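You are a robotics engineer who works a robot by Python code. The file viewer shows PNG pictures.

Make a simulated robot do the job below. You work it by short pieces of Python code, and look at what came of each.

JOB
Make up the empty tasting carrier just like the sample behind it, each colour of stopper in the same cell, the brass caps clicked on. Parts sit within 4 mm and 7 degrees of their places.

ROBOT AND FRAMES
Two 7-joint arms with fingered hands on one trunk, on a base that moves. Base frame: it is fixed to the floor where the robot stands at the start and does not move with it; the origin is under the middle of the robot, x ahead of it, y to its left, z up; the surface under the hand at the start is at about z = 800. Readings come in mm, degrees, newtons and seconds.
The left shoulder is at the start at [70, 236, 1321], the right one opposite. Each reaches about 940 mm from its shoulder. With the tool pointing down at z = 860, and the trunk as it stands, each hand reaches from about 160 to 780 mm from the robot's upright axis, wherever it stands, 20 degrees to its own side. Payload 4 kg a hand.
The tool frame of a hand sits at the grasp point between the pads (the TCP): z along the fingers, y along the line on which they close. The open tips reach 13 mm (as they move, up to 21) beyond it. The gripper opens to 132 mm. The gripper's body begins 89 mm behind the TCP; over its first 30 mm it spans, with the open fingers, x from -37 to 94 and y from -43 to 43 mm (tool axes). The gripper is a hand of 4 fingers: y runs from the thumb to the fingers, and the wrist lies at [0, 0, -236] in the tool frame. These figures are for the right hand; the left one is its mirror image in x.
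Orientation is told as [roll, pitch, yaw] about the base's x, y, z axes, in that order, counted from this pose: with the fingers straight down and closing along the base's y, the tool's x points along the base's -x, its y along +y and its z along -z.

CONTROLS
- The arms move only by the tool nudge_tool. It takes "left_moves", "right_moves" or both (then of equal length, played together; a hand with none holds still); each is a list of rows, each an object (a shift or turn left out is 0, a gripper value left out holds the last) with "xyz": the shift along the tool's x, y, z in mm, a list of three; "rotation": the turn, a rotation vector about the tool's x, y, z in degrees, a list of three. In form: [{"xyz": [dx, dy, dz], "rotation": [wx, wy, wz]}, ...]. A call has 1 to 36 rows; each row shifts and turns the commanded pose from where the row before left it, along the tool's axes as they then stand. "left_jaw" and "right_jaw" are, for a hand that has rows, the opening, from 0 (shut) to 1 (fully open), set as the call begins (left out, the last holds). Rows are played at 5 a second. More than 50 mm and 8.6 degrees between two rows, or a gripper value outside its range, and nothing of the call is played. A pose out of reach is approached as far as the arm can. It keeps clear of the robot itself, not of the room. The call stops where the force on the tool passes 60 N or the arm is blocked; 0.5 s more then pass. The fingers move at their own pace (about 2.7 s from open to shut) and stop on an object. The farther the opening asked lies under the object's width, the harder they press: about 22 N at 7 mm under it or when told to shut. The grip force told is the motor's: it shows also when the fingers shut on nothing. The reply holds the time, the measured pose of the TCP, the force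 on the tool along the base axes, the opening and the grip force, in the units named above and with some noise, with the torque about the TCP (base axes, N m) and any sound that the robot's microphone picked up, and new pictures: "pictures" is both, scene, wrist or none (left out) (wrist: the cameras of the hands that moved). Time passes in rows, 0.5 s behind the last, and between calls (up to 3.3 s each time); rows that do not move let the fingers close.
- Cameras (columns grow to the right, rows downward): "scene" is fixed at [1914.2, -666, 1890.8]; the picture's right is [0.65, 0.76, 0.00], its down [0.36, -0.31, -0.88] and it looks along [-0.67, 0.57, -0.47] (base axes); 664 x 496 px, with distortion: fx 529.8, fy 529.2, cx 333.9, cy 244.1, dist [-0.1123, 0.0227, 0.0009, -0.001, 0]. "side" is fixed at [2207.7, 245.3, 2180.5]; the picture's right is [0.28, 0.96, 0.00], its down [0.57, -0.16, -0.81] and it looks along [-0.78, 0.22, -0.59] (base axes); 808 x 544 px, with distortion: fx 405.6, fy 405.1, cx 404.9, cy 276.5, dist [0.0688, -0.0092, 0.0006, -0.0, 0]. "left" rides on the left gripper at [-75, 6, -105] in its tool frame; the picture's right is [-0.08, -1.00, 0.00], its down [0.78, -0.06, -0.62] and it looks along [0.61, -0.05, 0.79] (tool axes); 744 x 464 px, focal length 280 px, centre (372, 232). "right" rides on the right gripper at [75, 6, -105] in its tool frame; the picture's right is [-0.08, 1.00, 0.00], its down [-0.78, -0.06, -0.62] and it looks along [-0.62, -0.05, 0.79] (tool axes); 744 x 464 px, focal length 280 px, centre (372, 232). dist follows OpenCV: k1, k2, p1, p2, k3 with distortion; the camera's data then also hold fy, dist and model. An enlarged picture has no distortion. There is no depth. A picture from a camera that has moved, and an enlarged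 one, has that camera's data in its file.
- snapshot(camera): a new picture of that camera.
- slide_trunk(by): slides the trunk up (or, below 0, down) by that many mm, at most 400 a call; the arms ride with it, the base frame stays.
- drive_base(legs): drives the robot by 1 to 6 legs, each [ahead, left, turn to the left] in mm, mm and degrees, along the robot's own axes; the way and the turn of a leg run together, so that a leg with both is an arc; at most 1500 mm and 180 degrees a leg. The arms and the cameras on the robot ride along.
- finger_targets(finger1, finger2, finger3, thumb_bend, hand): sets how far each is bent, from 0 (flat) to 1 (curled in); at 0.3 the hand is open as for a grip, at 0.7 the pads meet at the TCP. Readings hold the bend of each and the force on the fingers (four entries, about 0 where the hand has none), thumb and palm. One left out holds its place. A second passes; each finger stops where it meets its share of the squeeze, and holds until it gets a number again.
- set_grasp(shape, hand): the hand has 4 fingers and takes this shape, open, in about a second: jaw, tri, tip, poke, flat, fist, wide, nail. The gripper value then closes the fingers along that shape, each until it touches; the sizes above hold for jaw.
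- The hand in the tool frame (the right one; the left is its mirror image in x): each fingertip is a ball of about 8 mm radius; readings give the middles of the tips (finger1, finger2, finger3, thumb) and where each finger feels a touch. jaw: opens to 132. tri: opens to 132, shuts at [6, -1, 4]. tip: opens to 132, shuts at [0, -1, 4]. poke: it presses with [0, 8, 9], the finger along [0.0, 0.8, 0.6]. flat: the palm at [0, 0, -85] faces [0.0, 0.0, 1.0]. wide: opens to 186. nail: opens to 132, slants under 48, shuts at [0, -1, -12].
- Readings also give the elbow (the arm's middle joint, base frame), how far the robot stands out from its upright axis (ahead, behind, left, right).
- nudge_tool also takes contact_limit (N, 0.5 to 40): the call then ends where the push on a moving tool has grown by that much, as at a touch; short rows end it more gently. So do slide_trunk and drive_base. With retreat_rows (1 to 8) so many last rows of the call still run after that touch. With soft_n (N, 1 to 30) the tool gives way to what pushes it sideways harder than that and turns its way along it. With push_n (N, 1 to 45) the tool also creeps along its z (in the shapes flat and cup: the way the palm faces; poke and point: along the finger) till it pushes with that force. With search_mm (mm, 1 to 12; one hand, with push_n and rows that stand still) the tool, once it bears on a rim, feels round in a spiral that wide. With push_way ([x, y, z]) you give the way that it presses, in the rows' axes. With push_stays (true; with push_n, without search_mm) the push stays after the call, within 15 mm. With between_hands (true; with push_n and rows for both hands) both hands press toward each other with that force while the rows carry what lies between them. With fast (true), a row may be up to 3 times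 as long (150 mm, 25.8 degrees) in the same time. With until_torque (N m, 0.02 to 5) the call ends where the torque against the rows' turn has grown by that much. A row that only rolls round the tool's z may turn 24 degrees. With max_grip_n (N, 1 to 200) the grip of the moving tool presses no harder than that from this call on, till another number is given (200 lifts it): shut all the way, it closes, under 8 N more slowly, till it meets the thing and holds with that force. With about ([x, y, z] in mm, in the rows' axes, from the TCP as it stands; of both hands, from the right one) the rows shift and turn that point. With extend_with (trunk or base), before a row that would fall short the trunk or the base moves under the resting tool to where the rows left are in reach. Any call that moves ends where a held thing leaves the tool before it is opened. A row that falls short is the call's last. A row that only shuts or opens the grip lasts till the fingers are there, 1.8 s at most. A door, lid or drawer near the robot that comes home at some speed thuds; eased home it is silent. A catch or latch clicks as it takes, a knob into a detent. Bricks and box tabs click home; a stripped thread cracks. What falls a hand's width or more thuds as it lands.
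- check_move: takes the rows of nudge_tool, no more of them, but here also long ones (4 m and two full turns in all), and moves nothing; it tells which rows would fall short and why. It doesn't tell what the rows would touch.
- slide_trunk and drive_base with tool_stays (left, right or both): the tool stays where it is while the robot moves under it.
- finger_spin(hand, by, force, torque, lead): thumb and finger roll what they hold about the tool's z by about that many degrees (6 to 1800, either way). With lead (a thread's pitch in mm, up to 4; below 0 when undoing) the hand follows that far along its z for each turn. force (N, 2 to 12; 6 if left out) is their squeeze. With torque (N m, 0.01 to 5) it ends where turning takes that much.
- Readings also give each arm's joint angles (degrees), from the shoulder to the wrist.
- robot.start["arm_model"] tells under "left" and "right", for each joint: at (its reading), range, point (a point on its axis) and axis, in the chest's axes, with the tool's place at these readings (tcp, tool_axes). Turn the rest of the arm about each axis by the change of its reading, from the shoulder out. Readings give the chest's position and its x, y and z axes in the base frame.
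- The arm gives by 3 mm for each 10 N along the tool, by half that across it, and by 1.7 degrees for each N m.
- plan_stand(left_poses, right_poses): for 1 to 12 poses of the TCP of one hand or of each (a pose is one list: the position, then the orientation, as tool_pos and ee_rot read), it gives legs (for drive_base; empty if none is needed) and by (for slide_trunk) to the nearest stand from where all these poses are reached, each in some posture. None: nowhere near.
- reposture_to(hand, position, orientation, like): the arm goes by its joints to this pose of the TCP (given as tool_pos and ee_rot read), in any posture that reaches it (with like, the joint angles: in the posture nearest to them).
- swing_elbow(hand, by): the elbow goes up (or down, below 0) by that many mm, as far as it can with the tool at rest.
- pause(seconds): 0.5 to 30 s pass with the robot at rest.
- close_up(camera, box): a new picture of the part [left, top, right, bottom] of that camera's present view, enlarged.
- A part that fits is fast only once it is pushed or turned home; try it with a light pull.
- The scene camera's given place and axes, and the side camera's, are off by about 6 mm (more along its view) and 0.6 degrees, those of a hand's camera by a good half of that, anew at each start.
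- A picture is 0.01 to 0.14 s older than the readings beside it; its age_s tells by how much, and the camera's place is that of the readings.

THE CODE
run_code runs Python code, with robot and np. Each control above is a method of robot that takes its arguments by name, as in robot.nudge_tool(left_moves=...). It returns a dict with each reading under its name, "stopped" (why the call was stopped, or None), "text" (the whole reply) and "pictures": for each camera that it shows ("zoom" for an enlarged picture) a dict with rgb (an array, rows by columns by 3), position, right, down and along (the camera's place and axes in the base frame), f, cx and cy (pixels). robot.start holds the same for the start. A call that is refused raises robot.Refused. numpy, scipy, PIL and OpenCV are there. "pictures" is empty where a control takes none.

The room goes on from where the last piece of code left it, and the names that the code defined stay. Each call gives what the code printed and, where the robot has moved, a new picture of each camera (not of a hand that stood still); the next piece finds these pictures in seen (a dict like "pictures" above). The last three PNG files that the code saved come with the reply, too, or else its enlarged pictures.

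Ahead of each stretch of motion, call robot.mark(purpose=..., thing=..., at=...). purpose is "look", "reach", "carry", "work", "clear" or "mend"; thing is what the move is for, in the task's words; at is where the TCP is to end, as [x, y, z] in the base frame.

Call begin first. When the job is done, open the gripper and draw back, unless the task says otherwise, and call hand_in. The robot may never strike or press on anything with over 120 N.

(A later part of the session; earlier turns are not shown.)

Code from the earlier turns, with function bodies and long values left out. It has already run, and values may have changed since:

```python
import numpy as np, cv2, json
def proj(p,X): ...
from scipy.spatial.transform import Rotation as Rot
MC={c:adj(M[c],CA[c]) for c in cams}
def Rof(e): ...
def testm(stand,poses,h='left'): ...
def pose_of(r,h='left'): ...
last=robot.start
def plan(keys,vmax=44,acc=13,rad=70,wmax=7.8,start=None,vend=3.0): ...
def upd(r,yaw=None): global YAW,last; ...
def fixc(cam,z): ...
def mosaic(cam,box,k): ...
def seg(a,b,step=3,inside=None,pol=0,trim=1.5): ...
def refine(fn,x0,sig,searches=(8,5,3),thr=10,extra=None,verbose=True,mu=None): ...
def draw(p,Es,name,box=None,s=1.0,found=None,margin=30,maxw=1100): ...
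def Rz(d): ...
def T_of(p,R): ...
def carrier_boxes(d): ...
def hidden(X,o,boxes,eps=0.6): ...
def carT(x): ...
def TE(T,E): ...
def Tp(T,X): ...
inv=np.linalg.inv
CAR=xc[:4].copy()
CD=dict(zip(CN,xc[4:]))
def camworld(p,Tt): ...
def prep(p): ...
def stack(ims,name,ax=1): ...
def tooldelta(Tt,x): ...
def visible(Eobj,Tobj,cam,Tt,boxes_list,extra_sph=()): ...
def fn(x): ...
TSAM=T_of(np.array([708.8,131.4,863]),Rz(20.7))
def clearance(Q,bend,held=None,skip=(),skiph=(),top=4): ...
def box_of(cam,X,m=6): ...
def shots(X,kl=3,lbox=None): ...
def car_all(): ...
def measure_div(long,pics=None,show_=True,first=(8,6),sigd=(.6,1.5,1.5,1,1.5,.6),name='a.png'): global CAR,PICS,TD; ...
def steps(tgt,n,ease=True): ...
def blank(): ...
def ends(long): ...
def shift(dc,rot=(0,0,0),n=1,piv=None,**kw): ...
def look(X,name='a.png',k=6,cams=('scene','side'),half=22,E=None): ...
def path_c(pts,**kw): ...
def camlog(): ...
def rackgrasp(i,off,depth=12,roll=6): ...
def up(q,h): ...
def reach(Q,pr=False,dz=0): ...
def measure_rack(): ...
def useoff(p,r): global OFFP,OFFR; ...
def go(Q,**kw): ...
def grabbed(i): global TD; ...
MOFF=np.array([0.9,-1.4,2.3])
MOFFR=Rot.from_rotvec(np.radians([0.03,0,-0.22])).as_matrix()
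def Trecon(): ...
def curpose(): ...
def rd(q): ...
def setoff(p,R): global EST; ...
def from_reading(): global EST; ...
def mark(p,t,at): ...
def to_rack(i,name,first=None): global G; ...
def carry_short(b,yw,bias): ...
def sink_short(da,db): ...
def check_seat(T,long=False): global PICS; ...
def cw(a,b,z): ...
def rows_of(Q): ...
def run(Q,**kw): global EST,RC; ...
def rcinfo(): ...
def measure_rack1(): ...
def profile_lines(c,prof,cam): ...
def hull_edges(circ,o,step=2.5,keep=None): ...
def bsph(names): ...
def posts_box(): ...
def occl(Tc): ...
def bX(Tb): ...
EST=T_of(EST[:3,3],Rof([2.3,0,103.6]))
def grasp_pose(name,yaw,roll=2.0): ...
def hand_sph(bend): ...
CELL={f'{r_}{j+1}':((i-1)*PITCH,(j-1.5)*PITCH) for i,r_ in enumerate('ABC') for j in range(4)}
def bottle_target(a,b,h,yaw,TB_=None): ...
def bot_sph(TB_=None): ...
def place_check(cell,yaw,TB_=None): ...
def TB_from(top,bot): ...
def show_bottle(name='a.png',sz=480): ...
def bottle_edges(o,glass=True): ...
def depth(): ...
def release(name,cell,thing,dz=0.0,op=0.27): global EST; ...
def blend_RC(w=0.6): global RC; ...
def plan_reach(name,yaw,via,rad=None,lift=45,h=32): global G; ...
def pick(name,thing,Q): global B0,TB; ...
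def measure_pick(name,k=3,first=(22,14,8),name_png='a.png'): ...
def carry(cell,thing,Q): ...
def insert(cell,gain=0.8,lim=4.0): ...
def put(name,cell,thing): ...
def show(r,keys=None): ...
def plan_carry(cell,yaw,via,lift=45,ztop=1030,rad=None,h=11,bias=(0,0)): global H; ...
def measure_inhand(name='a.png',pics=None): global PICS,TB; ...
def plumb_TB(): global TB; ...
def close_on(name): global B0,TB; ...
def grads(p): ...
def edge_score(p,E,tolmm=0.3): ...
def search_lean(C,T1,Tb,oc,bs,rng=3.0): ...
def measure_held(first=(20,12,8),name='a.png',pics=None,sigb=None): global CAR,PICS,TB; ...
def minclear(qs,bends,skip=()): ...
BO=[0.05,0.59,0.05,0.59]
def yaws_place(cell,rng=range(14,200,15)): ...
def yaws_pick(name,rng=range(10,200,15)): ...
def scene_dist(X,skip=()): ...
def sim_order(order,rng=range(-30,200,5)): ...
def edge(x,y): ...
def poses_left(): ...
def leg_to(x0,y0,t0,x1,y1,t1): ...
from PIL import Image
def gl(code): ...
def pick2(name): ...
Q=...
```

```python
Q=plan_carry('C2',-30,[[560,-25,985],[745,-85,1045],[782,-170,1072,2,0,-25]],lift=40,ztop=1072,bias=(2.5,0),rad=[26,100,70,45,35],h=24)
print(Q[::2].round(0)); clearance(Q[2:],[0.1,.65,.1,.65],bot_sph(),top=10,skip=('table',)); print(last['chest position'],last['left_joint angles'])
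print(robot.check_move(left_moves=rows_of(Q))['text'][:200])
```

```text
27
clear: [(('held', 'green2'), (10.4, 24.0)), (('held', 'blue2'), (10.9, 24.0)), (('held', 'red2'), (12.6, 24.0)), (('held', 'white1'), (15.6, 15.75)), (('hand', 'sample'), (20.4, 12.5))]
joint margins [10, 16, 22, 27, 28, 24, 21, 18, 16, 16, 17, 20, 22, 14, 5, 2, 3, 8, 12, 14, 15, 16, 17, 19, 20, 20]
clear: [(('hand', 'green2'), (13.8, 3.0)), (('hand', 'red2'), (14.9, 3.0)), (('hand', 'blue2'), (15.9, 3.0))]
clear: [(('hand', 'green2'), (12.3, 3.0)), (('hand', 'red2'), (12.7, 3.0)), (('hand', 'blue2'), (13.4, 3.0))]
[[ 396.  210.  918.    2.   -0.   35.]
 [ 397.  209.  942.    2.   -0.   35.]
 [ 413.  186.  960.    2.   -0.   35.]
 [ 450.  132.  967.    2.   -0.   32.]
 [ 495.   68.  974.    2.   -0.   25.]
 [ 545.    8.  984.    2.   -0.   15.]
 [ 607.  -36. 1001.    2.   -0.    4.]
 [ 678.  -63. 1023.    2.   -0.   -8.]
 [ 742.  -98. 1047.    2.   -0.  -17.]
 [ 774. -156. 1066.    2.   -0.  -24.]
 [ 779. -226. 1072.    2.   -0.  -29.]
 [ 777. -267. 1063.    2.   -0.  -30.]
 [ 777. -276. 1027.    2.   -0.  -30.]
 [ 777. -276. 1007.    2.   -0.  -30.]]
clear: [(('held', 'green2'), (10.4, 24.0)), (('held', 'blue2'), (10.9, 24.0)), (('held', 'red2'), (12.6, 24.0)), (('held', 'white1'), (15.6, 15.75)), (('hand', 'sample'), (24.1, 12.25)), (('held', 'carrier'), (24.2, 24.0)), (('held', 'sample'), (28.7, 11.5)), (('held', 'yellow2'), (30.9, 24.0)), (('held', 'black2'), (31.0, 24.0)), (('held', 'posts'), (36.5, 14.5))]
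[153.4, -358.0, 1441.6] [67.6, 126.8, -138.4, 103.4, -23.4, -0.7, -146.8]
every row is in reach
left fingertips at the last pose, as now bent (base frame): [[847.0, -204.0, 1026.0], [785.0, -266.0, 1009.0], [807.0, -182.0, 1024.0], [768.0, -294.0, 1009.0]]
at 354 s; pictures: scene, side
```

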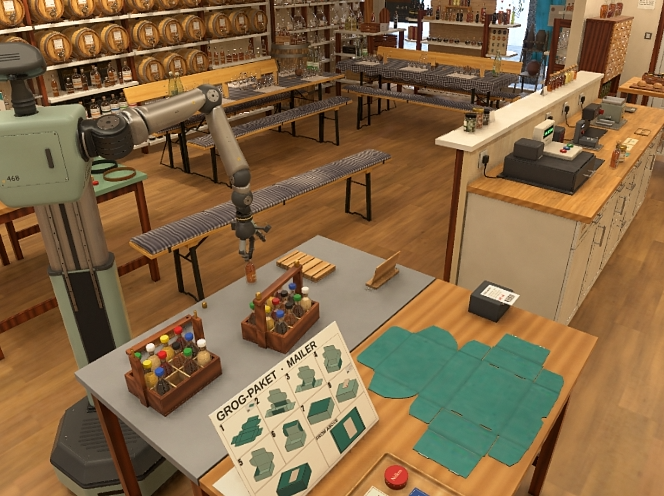

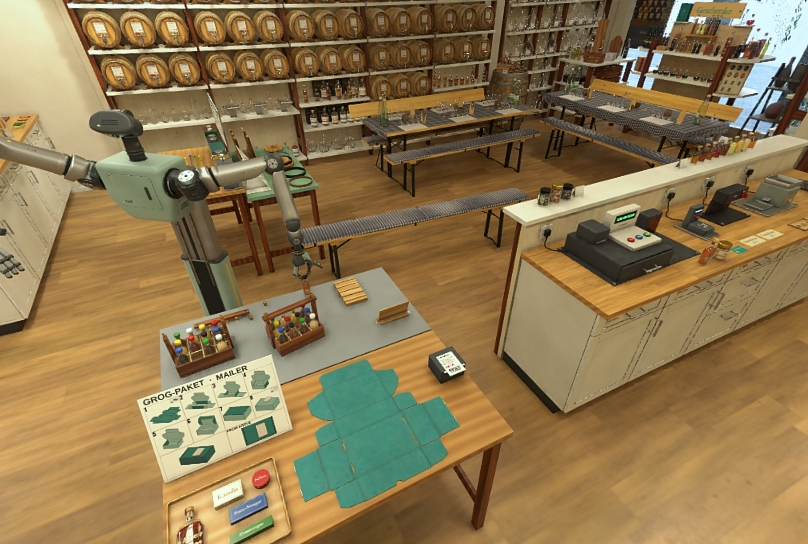

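```python
Q=plan_carry('C2',-30,[[560,-25,988,2,0,33],[745,-85,1052,2,0,15],[782,-170,1075,2,0,-6]],lift=40,ztop=1073,bias=(2.5,0),rad=[26,100,70,45,35],h=24)
reach(Q[::2],pr=True); clearance(Q[2:],[0.1,.65,.1,.65],bot_sph(),top=10,skip=('table',))
print([j['range'] for j in robot.start['arm_model']['left']['joints']] if 'joints' in robot.start['arm_model']['left'] else robot.start['arm_model']['left'])
```

```text
28
clear: [(('held', 'green2'), (10.4, 25.0)), (('held', 'blue2'), (10.9, 25.0)), (('held', 'red2'), (12.6, 25.0)), (('held', 'white1'), (20.1, 16.0)), (('held', 'carrier'), (24.2, 25.0))]
joint margins [10, 16, 22, 27, 28, 24, 21, 18, 16, 16, 17, 20, 21, 12, 4, 0, 3, 7, 11, 13, 14, 15, 16, 17, 19, 20, 20]
clear: [(('hand', 'green2'), (13.8, 3.0)), (('hand', 'red2'), (14.9, 3.0)), (('hand', 'blue2'), (15.9, 3.0))]
clear: [(('hand', 'green2'), (12.3, 3.0)), (('hand', 'red2'), (12.7, 3.0)), (('hand', 'blue2'), (13.4, 3.0))]
[397. 209. 942.   2.  -0.  35.] [  54.  124. -132.  107.  -17.    1. -141.]
[413. 186. 961.   2.  -0.  35.] [  43.  122. -124.  112.  -14.   -0. -135.]
[450. 133. 968.   2.  -0.  35.] [  37.  120. -113.  119.  -18.   -6. -128.]
[494.  69. 976.   2.  -0.  34.] [  36.  116. -100.  125.  -29.  -11. -118.]
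[543.   9. 986.   2.  -0.  33.] [  38.  110.  -87.  127.  -43.  -14. -106.]
[ 605.  -35. 1004.    2.    0.   31.] [  39.  101.  -74.  124.  -58.  -11. -100.]
[ 674.  -62. 1028.    2.    0.   24.] [  41.   92.  -62.  114.  -72.   -8. -107.]
[ 740.  -95. 1052.    2.    0.   14.] [  65.   82.  -76.  103.  -82.   -7. -118.]
[ 772. -149. 1069.    2.    0.   -0.] [  95.   72. -107.   99.  -79.   -2. -126.]
[ 780. -203. 1074.    2.   -0.  -15.] [ 106.   63. -123.   99.  -72.    3. -133.]
[ 778. -252. 1072.    2.   -0.  -29.] [ 107.   55. -126.   99.  -69.    5. -139.]
[ 777. -275. 1047.    2.   -0.  -30.] [ 103.   52. -125.   97.  -66.    4. -139.]
[ 777. -276. 1013.    2.   -0.  -30.] [  97.   51. -123.   94.  -64.    1. -140.]
joint margins [14, 22, 24, 18, 16, 20, 11, 1, 4, 11, 15, 17, 20]
clear: [(('held', 'green2'), (10.4, 25.0)), (('held', 'blue2'), (10.9, 25.0)), (('held', 'red2'), (12.6, 25.0)), (('held', 'white1'), (20.1, 16.0)), (('held', 'carrier'), (24.2, 25.0)), (('held', 'sample'), (28.1, 11.5)), (('held', 'yellow2'), (30.9, 25.0)), (('held', 'black2'), (31.0, 25.0)), (('held', 'posts'), (37.2, 14.75)), (('hand', 'sample'), (45.2, 13.5))]
{'at': [117.24, 32.94, -119.24, 101.93, -71.95, 19.22, -113.78], 'range': [[-66.0, 170.0], [-23.0, 147.0], [-147.0, 147.0], [2.0, 144.0], [-84.0, 84.0], [-115.0, 115.0], [-172.0, 172.0]], 'point': [[64.9, 162.6, 0.5], [64.9, 235.9, 0.5], [142.5, 292.5, 40.8], [343.9, 401.8, 128.1], [505.0, 181.5, 57.4], [529.1, 191.9, -16.5], [529.4, 191.9, -71.5]], 'axis': [[0.0, -1.0, 0.0003], [-0.4611, 0.0002, 0.8873], [-0.7447, -0.5439, -0.3869], [0.1667, 0.4097, -0.8969], [-0.8621, -0.3808, -0.3342], [-0.4032, 0.9151, -0.0024], [-0.0059, 0.0, 1.0]], 'slides': [False, False, False, False, False, False, False], 'tcp': [530.5, 191.9, -252.9], 'tool_axes':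 [[-1.0, -0.0001, -0.0059], [-0.0001, 1.0, 0.0], [0.0059, 0.0, -1.0]]}
at 354 s; pictures: none, as the robot has not moved
```

```python
Tl=carry('C2','black-stoppered bottle',Q)
```

```text
t=360.2; stopped=None; tool_pos=[777.8, -278.8, 1010.7]; ee_rot=[2.0, 0.0, -30.1]; contact_force=[0.1, -0.3, -2.9]; grip_width=18.6; finger forces=[0.1, 12.2, 0.1, 0.0, 12.1, 0.1]
[0.26, 0.66, 0.18, 0.64]
lean -0.8 0.2 score 496 of 622 next 452
n,med|r|: [(465, 0.46), (567, 0.37), (473, 0.53)]
dTool [ 0.   -3.09  1.72  0.3  -0.    0.24] dCar [-0.07 -0.01 -0.04]
reading-vision [0.84 0.95 1.37] [-0.14 -0.04 -0.34]
bottom [ 51.63 -30.64  25.94] stopper [ 52.4  -29.64 141.94] | in tool [-1.63 -1.21  4.19] [ -1.98  -6.72 120.06]
cell [ 50.6 -25.3]
at 360 s; pictures: scene, left, side, a.png
```

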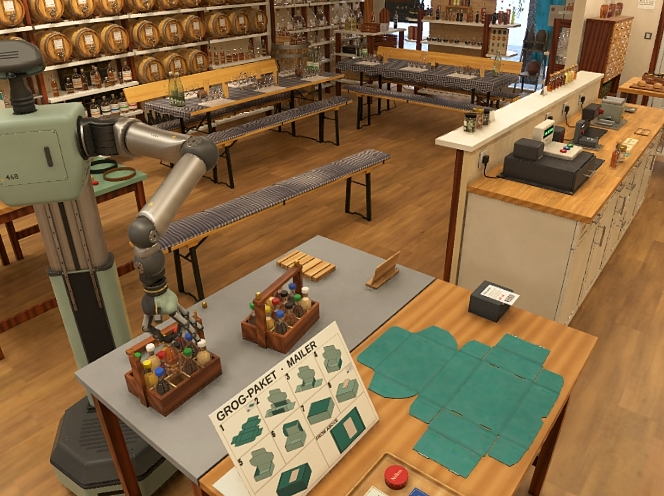

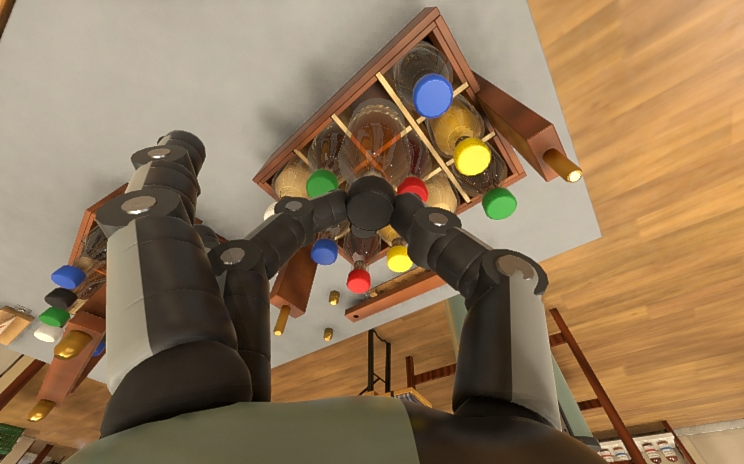

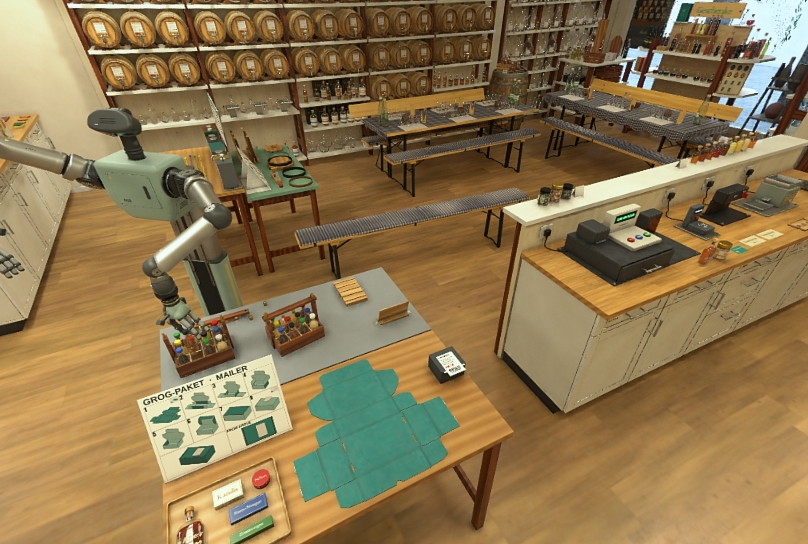

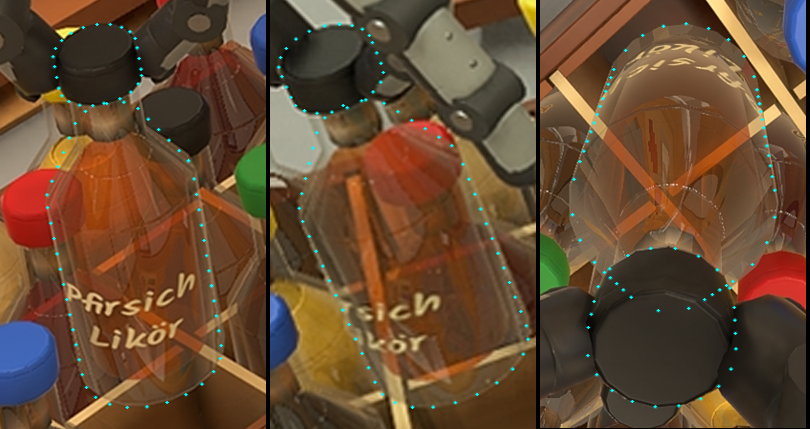

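```python
put('black1','C2','black-stoppered bottle')
```

```text
t=364.8; stopped=None; tool_pos=[772.7, -276.1, 927.5]; ee_rot=[2.4, -0.1, -30.0]; contact_force=[0.0, -0.3, -1.1]; grip_width=18.7; finger forces=[0.0, 12.4, 0.0, 0.1, 12.3, 0.0]
foot by reading [ 48.61 -23.48 -58.2 ]
t=367.1; stopped=None; tool_pos=[775.2, -275.6, 928.1]; ee_rot=[2.4, -0.1, -30.0]; contact_force=[0.0, -0.9, -0.6]; grip_width=37.6; finger forces=[0.1, 0.0, 0.1, 0.0, 0.1, 0.0]
at 367 s; pictures: scene, left, side
```

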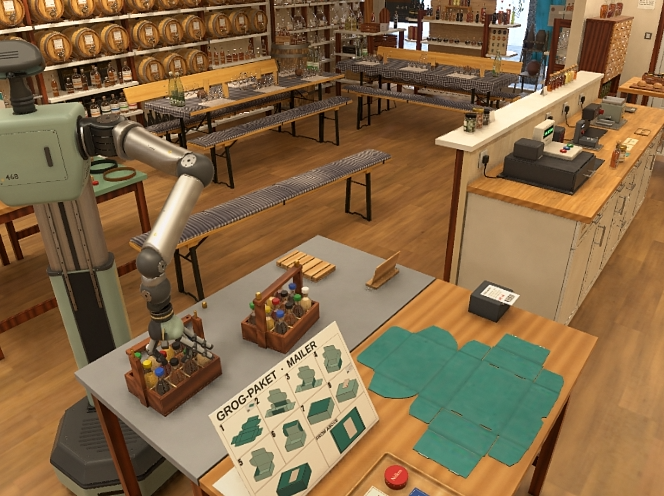

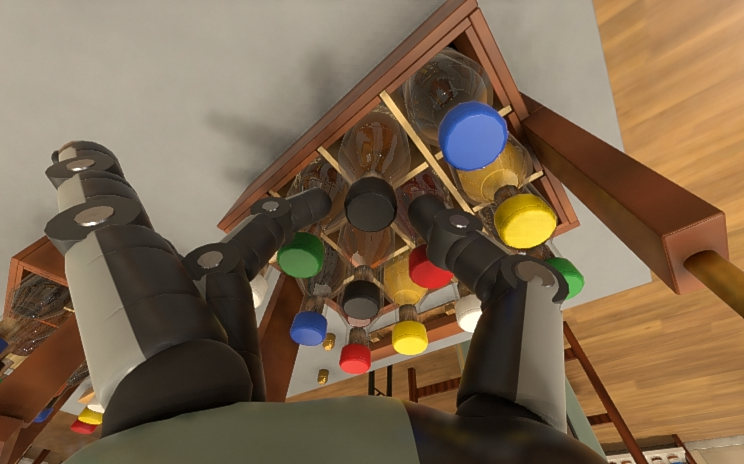

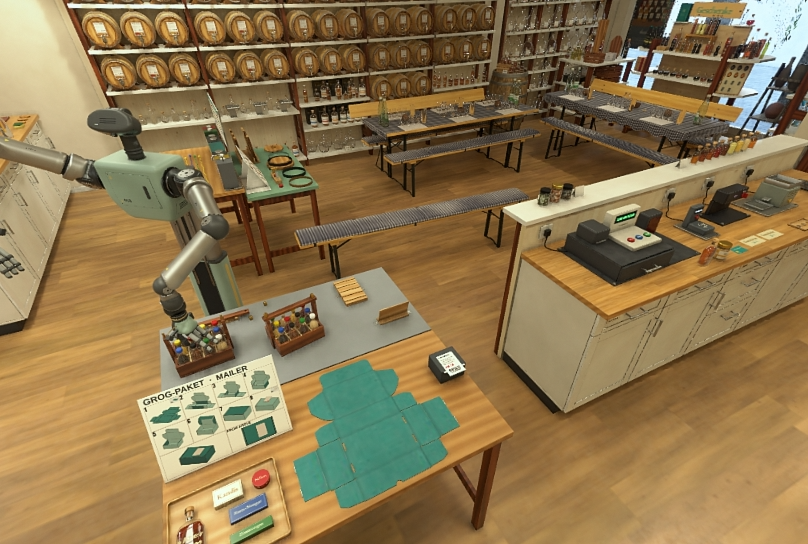

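```python
def boxX(T,lo,hi): return Tp(T,np.array([[a,b,c] for a in(lo[0],hi[0]) for b in(lo[1],hi[1]) for c in(lo[2],hi[2])],float))
def crop(p,X,m=8):
    q=proj(p,X); lo=np.maximum(q.min(0)-m,0).astype(int); hi=(q.max(0)+m).astype(int); return p['rgb'][lo[1]:hi[1],lo[0]:hi[0]]
def rs(im,h): return cv2.resize(im,None,fx=h/im.shape[0],fy=h/im.shape[0],interpolation=cv2.INTER_AREA if h<im.shape[0] else cv2.INTER_CUBIC)
Xs=boxX(TSAM,(-84,-122,-65),(84,122,145)); 
ims=[]
for cam in('scene','side'):
    p_=fixc(cam,mosaic(cam,box_of(cam,Xs),6)); im=p_['rgb'].copy()
    for cell,(a,b) in CELL.items():
        u,v=proj(p_,Tp(TSAM,[[a,b,66.5]]))[0]; cv2.putText(im,cell,(int(u)-10,int(v)+5),cv2.FONT_HERSHEY_SIMPLEX,0.5,(255,0,255),1,cv2.LINE_AA)
    ims.append(rs(crop(dict(p_,rgb=im),Xs),760))
stack(ims,'a.png')
TH0=T_of(np.array([499.1,-208.3,824.]),Rz(11))
Xh=np.vstack([boxX(TH0,(-30,-135,-26),(30,135,4)),[[519,-60,798],[426,10,820]]])
print(type(MC),MC.keys() if hasattr(MC,'keys') else None)
ims=[rs(crop(MC[cam],Xh),520) for cam in('scene','side')]
stack(ims,'b.png',ax=0)
p_=camworld(mosaic('left',[220,230,560,420],3),EST); Image.fromarray(p_['rgb']).save('c.png')
```

```text
<class 'dict'> dict_keys(['scene', 'side', 'left', 'right'])
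at 367 s; pictures: a.png, b.png, c.png
```

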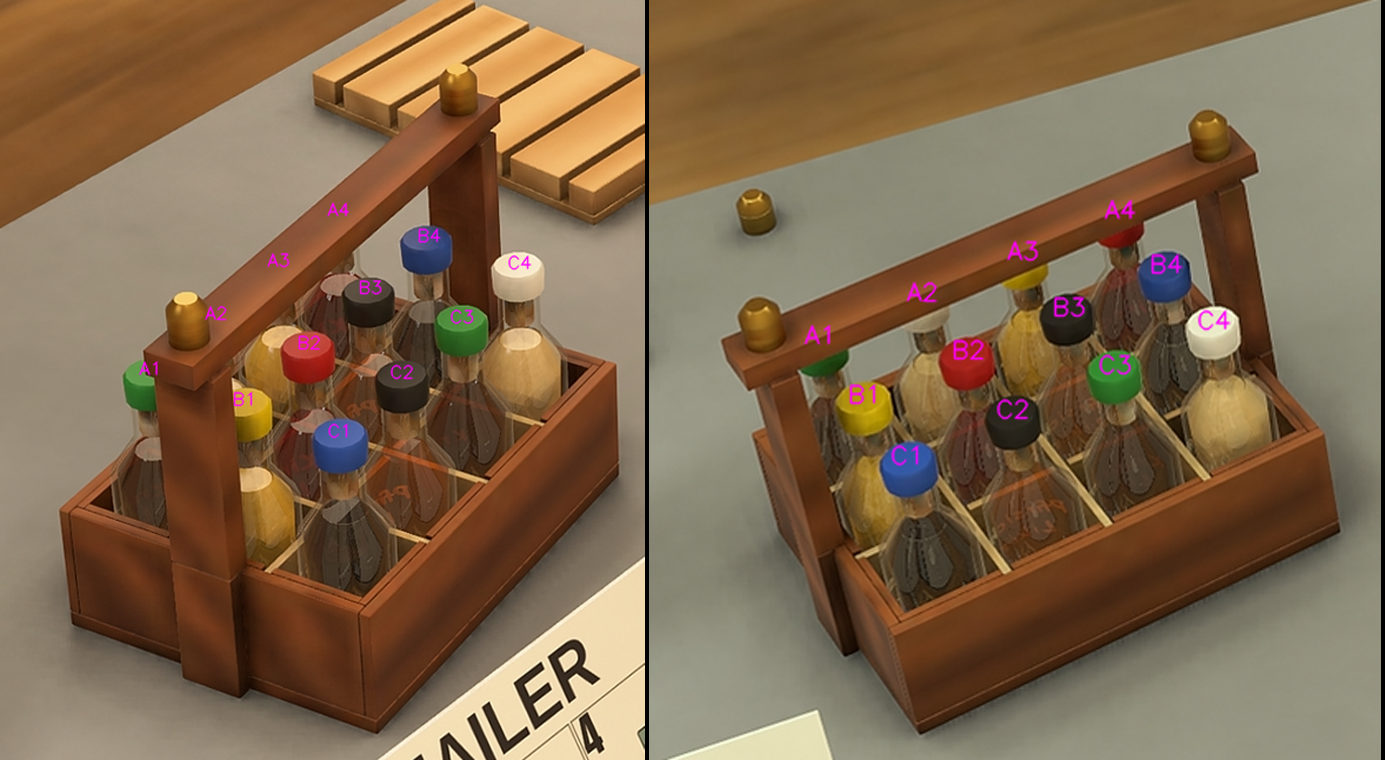

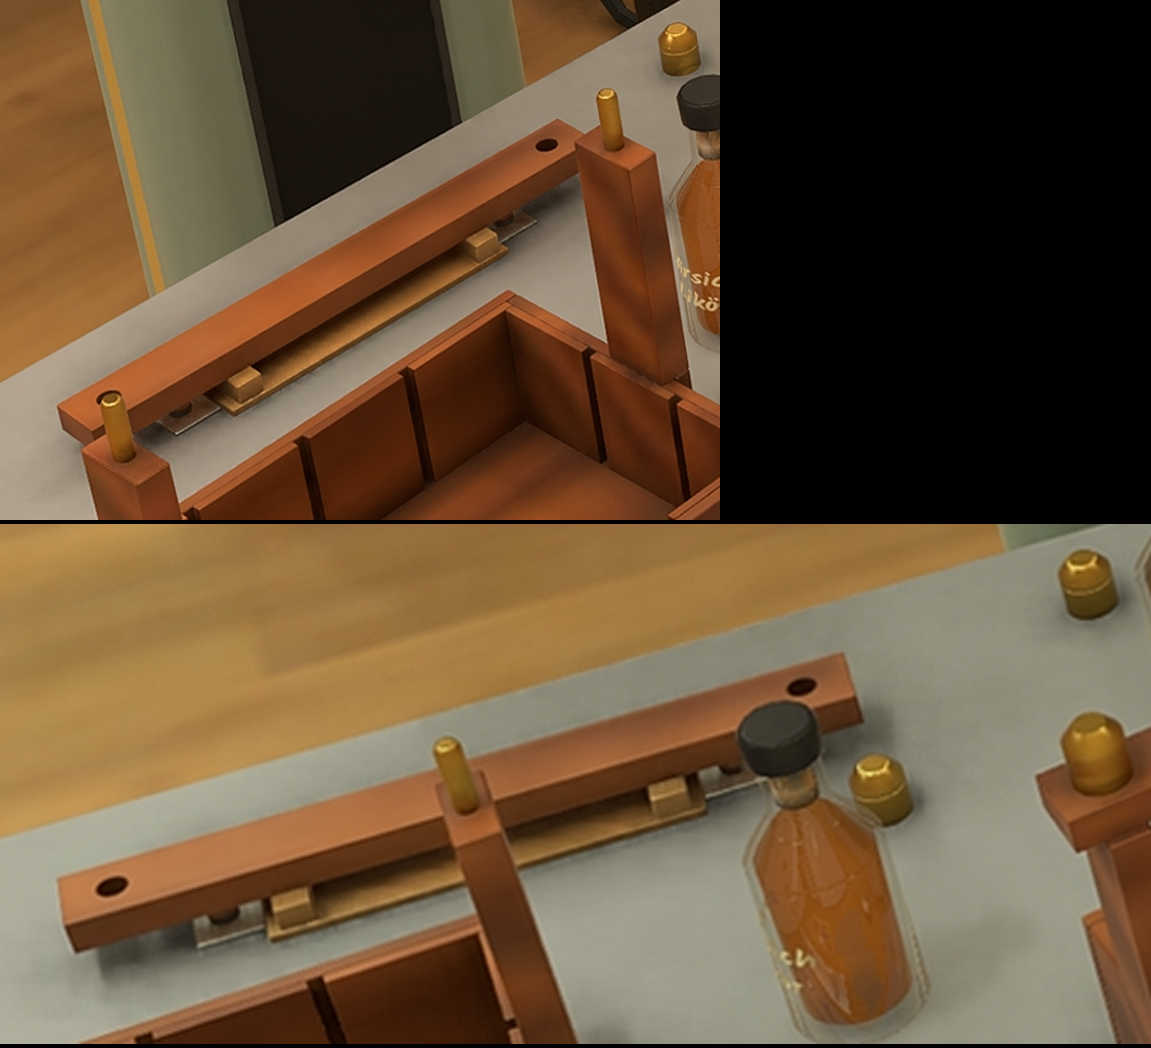

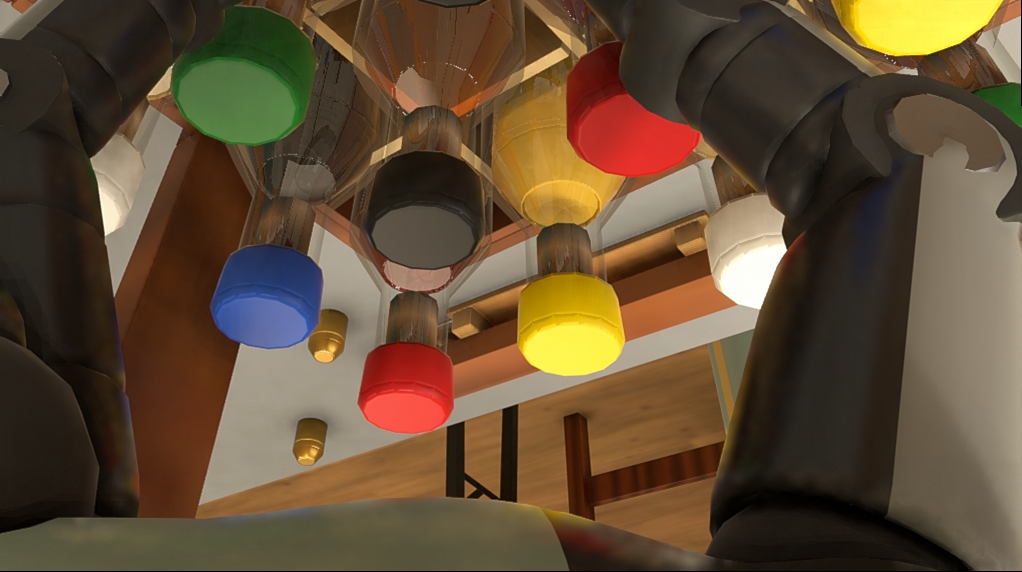

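```python
def circ(c,r,n=20,a0=0,a1=360):
    a=np.radians(np.linspace(a0,a1,n,endpoint=False)); return np.c_[c[0]+r*np.cos(a),c[1]+r*np.sin(a),np.full(n,c[2]),-np.sin(a),np.cos(a),np.zeros(n),np.zeros((n,4))]
def handle_edges(d,step=3):
    w,L,t,hb,hr=d; E=[]
    for z in(0,-t):
        for s in(-1,1): E+=[seg([s*w,-L,z],[s*w,L,z],step*1.5),seg([-w,s*L,z],[w,s*L,z],step/2)]
    for s in(-1,1):
        for u in(-1,1): E.append(seg([s*w,u*L,0],[s*w,u*L,-t],step/2))
        E.append(circ([0,s*hb,0],hr,24))
    return np.vstack(E)
HD=np.array([13,123,13,110.3,4.6]); 
def hbox(d): return np.array([[[-d[0],-d[1],-d[2]],[d[0],d[1],0]]])
def self_vis(E,o,d):
    return ~hidden(E[:,:3],o,hbox(d-[0.25,0.25,0.25,0,0])-np.array([[[0,0,0],[0,0,0.25]]]))
Th=lambda x:T_of(np.array(x[:3]),Rz(x[3]))
xh=np.r_[499.1,-208.3,824,11,HD]
cams=[MC[k] for k in('scene','side','right')]
Tc0=carT(CAR)
for se in[(10,7),(5,4,3)]:
    E0=handle_edges(xh[4:]); V=[]; nE=len(E0)
    for c_ in cams:
        o_=Tp(inv(Th(xh)),c_['position']); v=self_vis(E0,o_,xh[4:]); X=Tp(Th(xh),E0[:,:3])
        v&=~hidden(Tp(inv(Tc0),X),Tp(inv(Tc0),c_['position']),np.r_[carrier_boxes(CD),posts_box()])
        q=proj(c_,X); v&=(q[:,0]>6)&(q[:,1]>6)&(q[:,0]<c_['rgb'].shape[1]-6)&(q[:,1]<c_['rgb'].shape[0]-6); V.append(v)
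    d0=xh[4:].copy()
    def hE(d):
        E=E0.copy(); hole=(np.abs(E0[:,0])<d0[0]-0.01)&(np.abs(E0[:,1])<d0[1]-0.01)
        E[~hole,0]*=d[0]/d0[0]; E[~hole,1]*=d[1]/d0[1]; E[:,2]*=d[2]/d0[2]
        s=np.sign(E0[hole,1]); E[hole,0]*=d[4]/d0[4]; E[hole,1]=s*d[3]+(E0[hole,1]-s*d0[3])*d[4]/d0[4]; return E
    xh=refine(lambda x:[(c_,TE(Th(x),hE(x[4:])[v])) for c_,v in zip(cams,V)],xh,[3,3,3,1,2,4,3,2,1],searches=se,thr=6); print(xh,refine.sd)
HD=xh[4:].copy(); THR=Th(xh)
stack([draw(c_,[TE(THR,hE(HD)[v])],None,maxw=900) for c_,v in zip(cams[:2],V)],'a.png',ax=0)
draw(cams[2],[TE(THR,hE(HD)[V[2]])],'b.png')
```

```text
n,med|r|: [(239, 0.21), (277, 0.14), (183, 0.62)]
[ 499.76 -208.26  824.4    10.82   12.74  126.12   12.61  110.05    4.72] [0.03 0.03 0.04 0.02 0.02 0.04 0.07 0.06 0.04]
n,med|r|: [(240, 0.15), (270, 0.13), (184, 0.39)]
[ 499.7  -208.26  824.37   10.83   12.85  126.09   12.54  110.05    4.72] [0.03 0.04 0.04 0.02 0.03 0.04 0.08 0.07 0.05]
b.png origin 378 0 scale 1.5027
at 367 s; pictures: a.png, b.png
```

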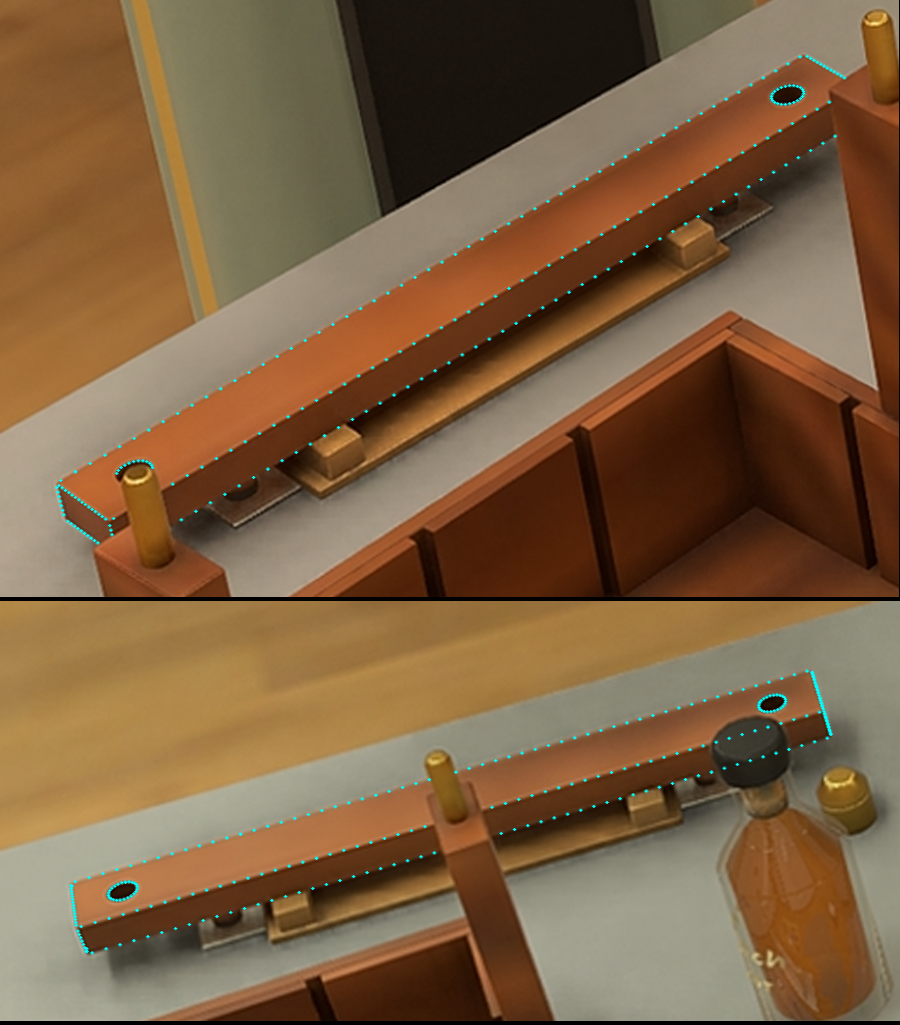

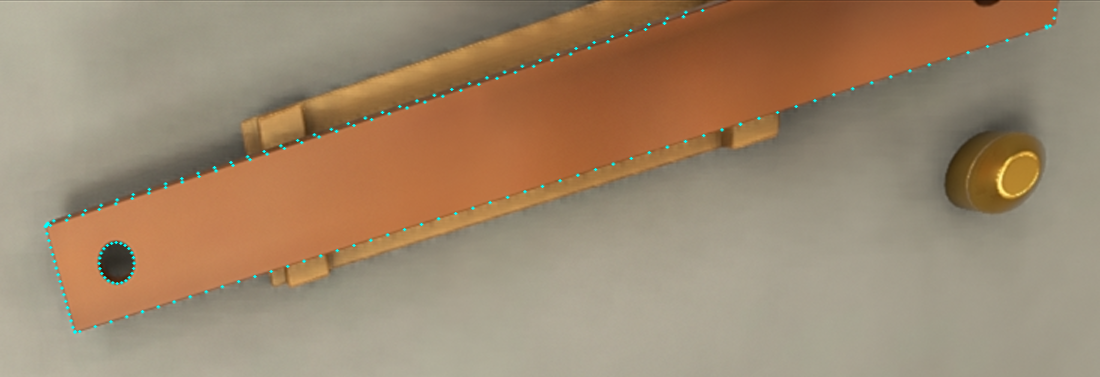

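```python
st=(*last['robot x, y, heading'],1440)
for y in(100.8,-79.2):
    print(y,testm(st,[[499.7,-208.3,823,2,0,y],[499.7,-208.3,870,2,0,y],[540,-218,950,2,0,y],[600,-235,1020,2,0,y],[720,-265,1025,2,0,y+3],[720,-265,980,2,0,y+3]]))
# pins and caps
def fit_rev(c0,prof,cams,sigp,sigc=(2,2,2),keep=None,se=((8,5),(4,3)),occ=None):
    x=np.r_[c0,np.zeros(len(sigp))]
    for s_ in se:
        def Es(x,base=None):
            out=[]
            for c_ in cams:
                T=T_of(x[:3],np.eye(3)); out.append((c_,TE(T,hull_fix(prof(x[3:]),Tp(inv(T),c_['position'])))))
            return out
        x=refine(Es,x,np.r_[sigc,sigp],searches=s_,thr=5,mu=np.r_[c0,np.zeros(len(sigp))])
    return x,Es(x)
def hull_fix(ci,o,n=60):
    E=hull_edges(ci,o,0.25); return E[np.linspace(0,len(E)-1,n).astype(int)]
capprof=lambda p:[(9+p[0],0),(9+p[0],12+p[1]),(4.8+p[2],19.4+p[3])]
CAPS={}
ims=[]
for nm,c0,cs in(('cap1',[519.5,-76.9,798],('scene','side','right')),('cap2',[426.2,-7.3,798],('scene','side','right','left'))):
    cams=[MC[k] for k in cs if (lambda q,s:(q>20).all() and q[0]<s[1]-20 and q[1]<s[0]-20)(proj(MC[k],np.array([c0]))[0],MC[k]['rgb'].shape)]
    if nm=='cap1': cams=[c_ for c_ in cams if c_ is not MC['scene']]
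    x,Es=fit_rev(np.array(c0,float),capprof,cams,[1,2,1,1.5],sigc=(2,2,0.5)); print(nm,len(cams),x,capprof(x[3:])); CAPS[nm]=x
    for c_,E in Es:
        q=proj(c_,E[:,:3]); m=q.mean(0); h=(q.max(0)-q.min(0)).max()*0.8
        ims.append(draw(c_,[E[::2]],None,box=[m[0]-h,m[1]-h,m[0]+h,m[1]+h],s=300/(2*h)))
stack(ims,'a.png')
```

```text
100.8 [28, 20, 13, 14, 18, 21]
-79.2 [9, 1, -5, 1, -21, -2]
n,med|r|: [(60, 0.38), (60, 0.21)]
n,med|r|: [(60, 0.36), (60, 0.35)]
cap1 2 [519.83 -77.26 797.91  -0.18   0.99   0.99  -0.15] [(np.float64(8.824856080437495), 0), (np.float64(8.824856080437495), np.float64(12.98767624086527)), (np.float64(5.788510418268474), np.float64(19.24552322559459))]
n,med|r|: [(60, 0.21), (60, 0.45), (60, 0.18)]
n,med|r|: [(60, 0.21), (60, 0.46), (60, 0.17)]
cap2 3 [425.56  -8.09 797.15  -0.12   3.21  -0.61   1.94] [(np.float64(8.875842150137514), 0), (np.float64(8.875842150137514), np.float64(15.210956430238724)), (np.float64(4.18949762717103), np.float64(21.34272827532007))]
at 367 s; pictures: a.png
```

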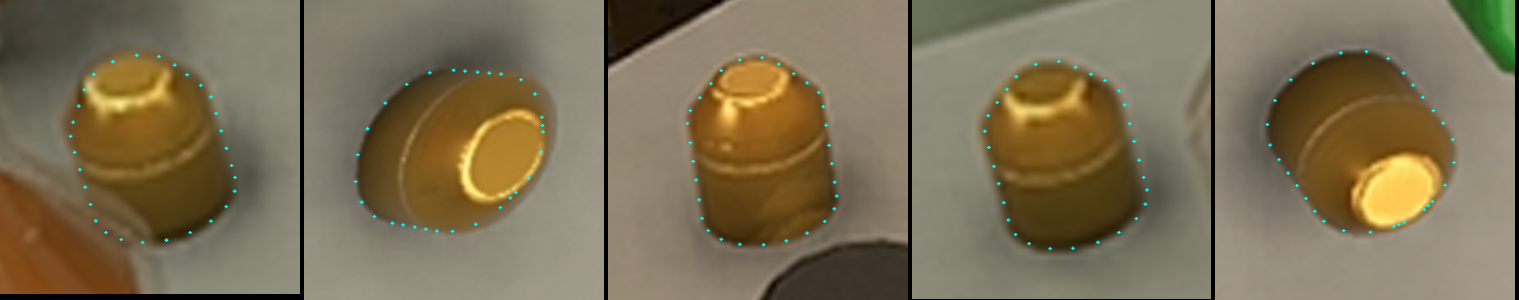

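```python
def hgrasp(Tobj,roll=2.3,yaw=None):
    yaw=np.degrees(np.arctan2(Tobj[1,0],Tobj[0,0]))+90 if yaw is None else yaw
    R=Rof([roll,0,yaw]); return list(Tp(Tobj,[0,0,-HD[2]/2])-R@np.array([0,-0.5,4.1]))+[roll,0,yaw]
G=hgrasp(THR); print(G); c0=curpose()
Q=plan([up(list(c0),50),[735,-268,1025,2,0,-5],[585,-230,1012,2,0,62],[G[0]+8,G[1]-2,925,2,0,95],up(G,36)],rad=[25,40,60,35],wmax=8.2)
print(len(Q)); print(Q[::2].round(0)); clearance(Q[2:],BO,top=6); reach(Q)
print(robot.check_move(left_moves=rows_of(np.vstack([Q,[G]])))['text'][:300])
for bd in([.3]*4,[.56]*4,[.65]*4): clearance(np.array([up(G,36),G]),bd,top=4,skip=('handle',))
```

```text
[np.float64(499.37326389152173), np.float64(-208.32134435550398), np.float64(822.2098595689826), 2.3, 0, np.float64(100.8334481288595)]
23
[[ 775. -277.  925.    3.    0.  -30.]
 [ 774. -277.  957.    3.    0.  -30.]
 [ 755. -272. 1000.    2.    0.  -21.]
 [ 729. -266. 1018.    2.    0.   -5.]
 [ 696. -258. 1022.    2.    0.   11.]
 [ 664. -250. 1019.    2.    0.   27.]
 [ 632. -242. 1016.    2.    0.   43.]
 [ 597. -233. 1006.    2.    0.   59.]
 [ 560. -224.  982.    2.    0.   75.]
 [ 524. -214.  942.    2.    0.   91.]
 [ 502. -209.  883.    2.    0.  100.]
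 [ 499. -208.  858.    2.    0.  101.]]
clear: [(('hand', 'black1'), (17.4, 0.0)), (('hand', 'handle'), (20.7, 20.0)), (('hand', 'red2'), (23.2, 0.0)), (('hand', 'green2'), (24.0, 0.0)), (('hand', 'blue2'), (24.0, 0.0)), (('hand', 'yellow2'), (29.6, 0.0))]
joint margins [25, 23, 21, 19, 18, 18, 17, 17, 17, 17, 16, 16, 16, 15, 13, 12, 12, 13, 16, 20, 22, 24]
every row is in reach
left fingertips at the last pose, as now bent (base frame): [[396.0, -202.0, 840.0], [476.0, -210.0, 820.0], [407.0, -246.0, 838.0], [528.0, -201.0, 820.0]]
clear: [(('hand', 'table'), (8.3, 1.0)), (('hand', 'carrier'), (33.1, 1.0)), (('hand', 'red1'), (49.1, 1.0)), (('hand', 'yellow1'), (77.2, 0.0))]
clear: [(('hand', 'table'), (10.0, 1.0)), (('hand', 'carrier'), (54.5, 1.0)), (('hand', 'red1'), (69.7, 1.0)), (('hand', 'yellow1'), (93.3, 0.5))]
clear: [(('hand', 'table'), (10.7, 1.0)), (('hand', 'carrier'), (58.2, 1.0)), (('hand', 'red1'), (73.3, 0.5)), (('hand', 'yellow1'), (96.4, 1.0))]
at 367 s; pictures: scene, side
```

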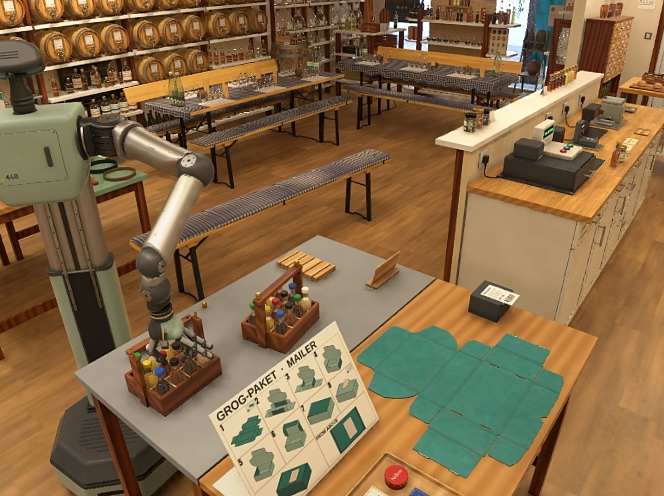

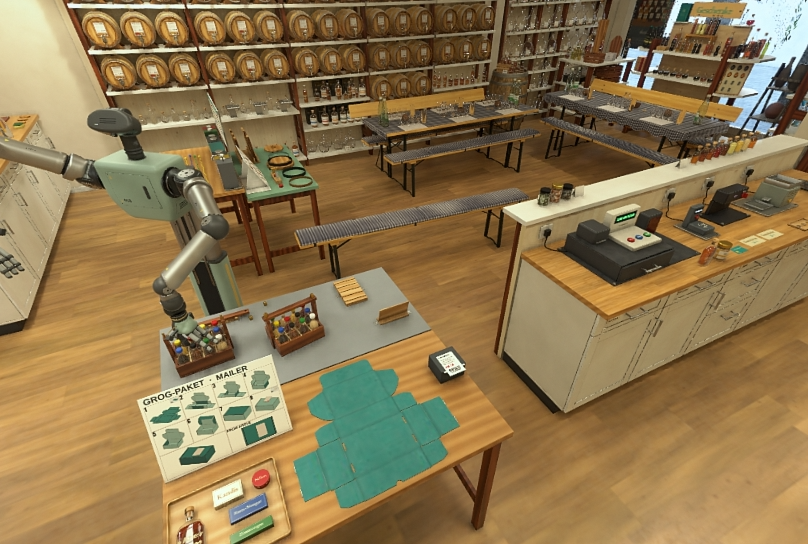

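```python
Q=plan([up(list(c0),50),[735,-268,1025,2,0,-5],[585,-230,1012,2,0,62],[G[0]+8,G[1]-2,930,2,0,95],up(G,48)],rad=[25,40,60,35],wmax=8.2)
mark('reach','carrier handle',G); go(Q)
r=robot.set_grasp(shape='jaw',hand='left'); upd(r)
EH=handle_edges(HD)
def measure_hrest(first=(22,14,8)):
    p0,R0_=pose_of(last); Rm=Rot.from_matrix([EST[:3,:3],MOFFR.T@R0_]).mean().as_matrix()
    Tt=T_of(0.4*EST[:3,3]+0.6*(p0-MOFF),Rm)
    pic=prep(mosaic('left',box_of('left',Tp(THR,EH[:,:3]),12),2)); pic['ss']=1.0; x=np.zeros(6)
    for se in[first,(6,4,3)]:
        T1=tooldelta(Tt,x); cam=camworld(pic,T1); v=visible(EH,THR,cam,T1,[(THR,hbox(HD))]); Ew=TE(THR,EH[v])
        x=refine(lambda x:[(camworld(pic,tooldelta(Tt,x)),Ew)],x,[2,2,1,.15,.15,.4],searches=se,mu=np.zeros(6),thr=8)
    T1=tooldelta(Tt,x); print('dTool',x); setoff(T1[:3,3],T1[:3,:3]); draw(camworld(pic,T1),[Ew],'a.png',maxw=900); return x
x=measure_hrest(); print('off',curpose()-np.array(up(G,48)))
```

```text
t=371.8; stopped=None; tool_pos=[499.9, -206.8, 872.6]; ee_rot=[2.3, 0.2, 100.3]; contact_force=[0.5, -0.6, -0.1]; grip_width=37.6; finger forces=[0.1, 0.1, 0.1, 0.0, 0.0, 0.1]
t=372.7; stopped=None; tool_pos=[500.1, -206.3, 873.1]; ee_rot=[2.3, 0.2, 100.3]; contact_force=[-1.1, -0.8, 0.0]; grip_width=131.7; finger forces=[0.0, 0.1, 0.0, 0.0, 0.0, 0.0]
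n,med|r|: [(132, 0.5)]
n,med|r|: [(133, 0.45)]
dTool [-0.4   0.92 -1.41 -0.05 -0.01 -0.2 ]
reading-vision [ 1.23 -0.96  3.95] [-0.04 -0.01 -0.18]
a.png origin 251 0 scale 1.1429
off [-0.5   2.98 -1.06  0.    0.16 -0.36]
at 373 s; pictures: scene, left, side, a.png
```

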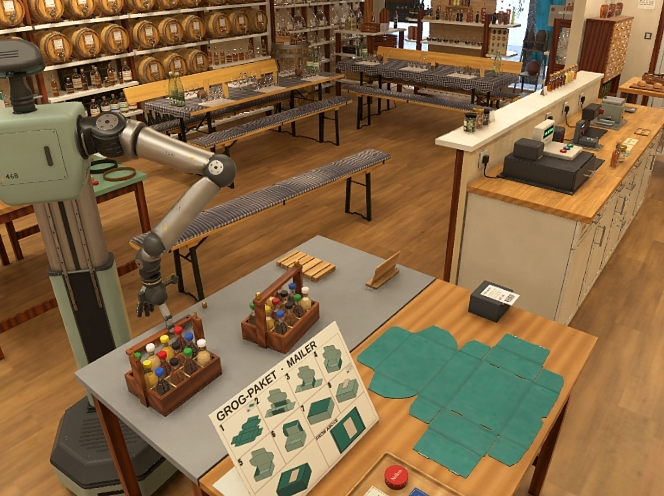

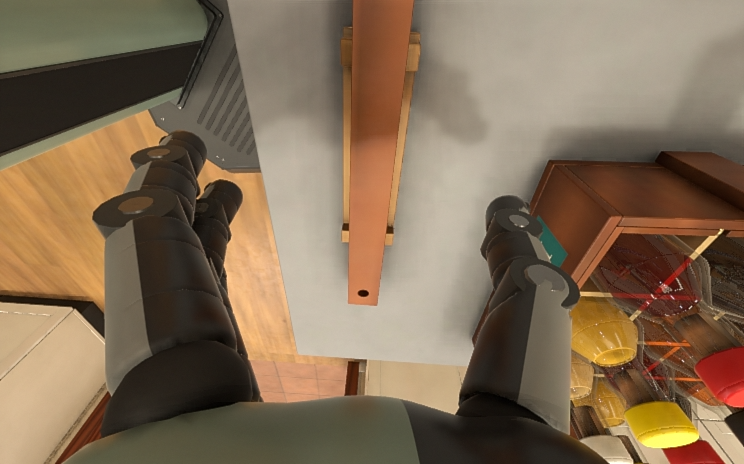

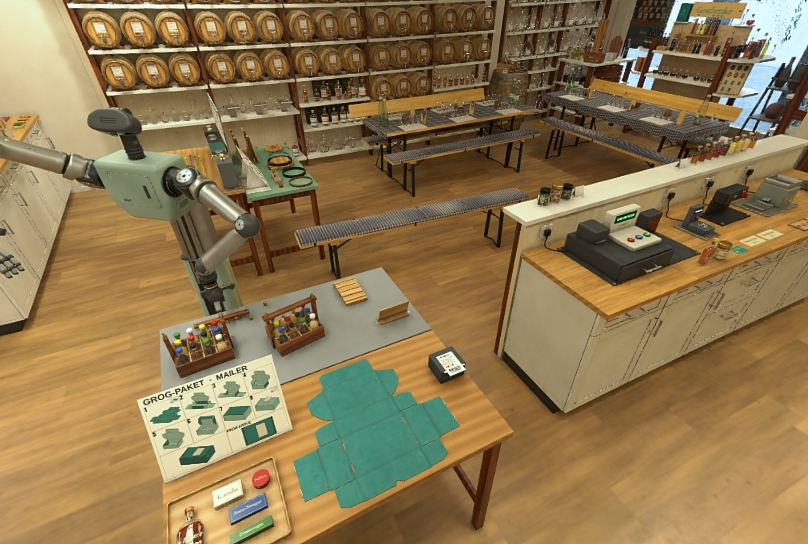

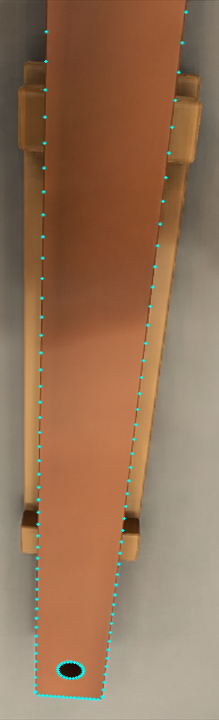

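```python
EST[2,3]+=0.6; blend_RC(0.5)
r=run(steps(G,9),left_jaw=0.32); print(r['left_fingertips'],r['left_bend'])
x=measure_hrest(first=(12,8)); print('off',curpose()-np.array(G))
def tips_in(T):
    return Tp(inv(T)@EST,np.array(last['left_fingertips'],float))
print(tips_in(THR))
```

```text
t=375.0; stopped=None; tool_pos=[500.8, -207.7, 824.6]; ee_rot=[2.3, 0.2, 100.8]; contact_force=[-0.1, -1.0, 0.6]; grip_width=42.8; finger forces=[0.0, 0.0, 0.0, 0.0, 0.1, 0.1]
[[-23.5, 28.0, 5.0], [0.1, 28.3, 4.5], [23.0, 28.3, 4.6], [0.2, -31.5, 4.3]] [0.58, 0.58, 0.58, 0.56]
n,med|r|: [(130, 0.59)]
n,med|r|: [(130, 0.43)]
dTool [-1.22 -0.88 -0.92  0.03  0.01  0.01]
reading-vision [2.33 0.29 3.26] [-0.12 -0.03 -0.14]
a.png origin 204 0 scale 0.9783
off [-0.91  0.33 -0.87  0.01  0.08  0.1 ]
[[-29.38  23.94  -6.92]
 [-29.62   0.34  -6.38]
 [-29.58 -22.56  -6.45]
 [ 30.14   0.34  -8.59]]
at 375 s; pictures: scene, left, side, a.png
```

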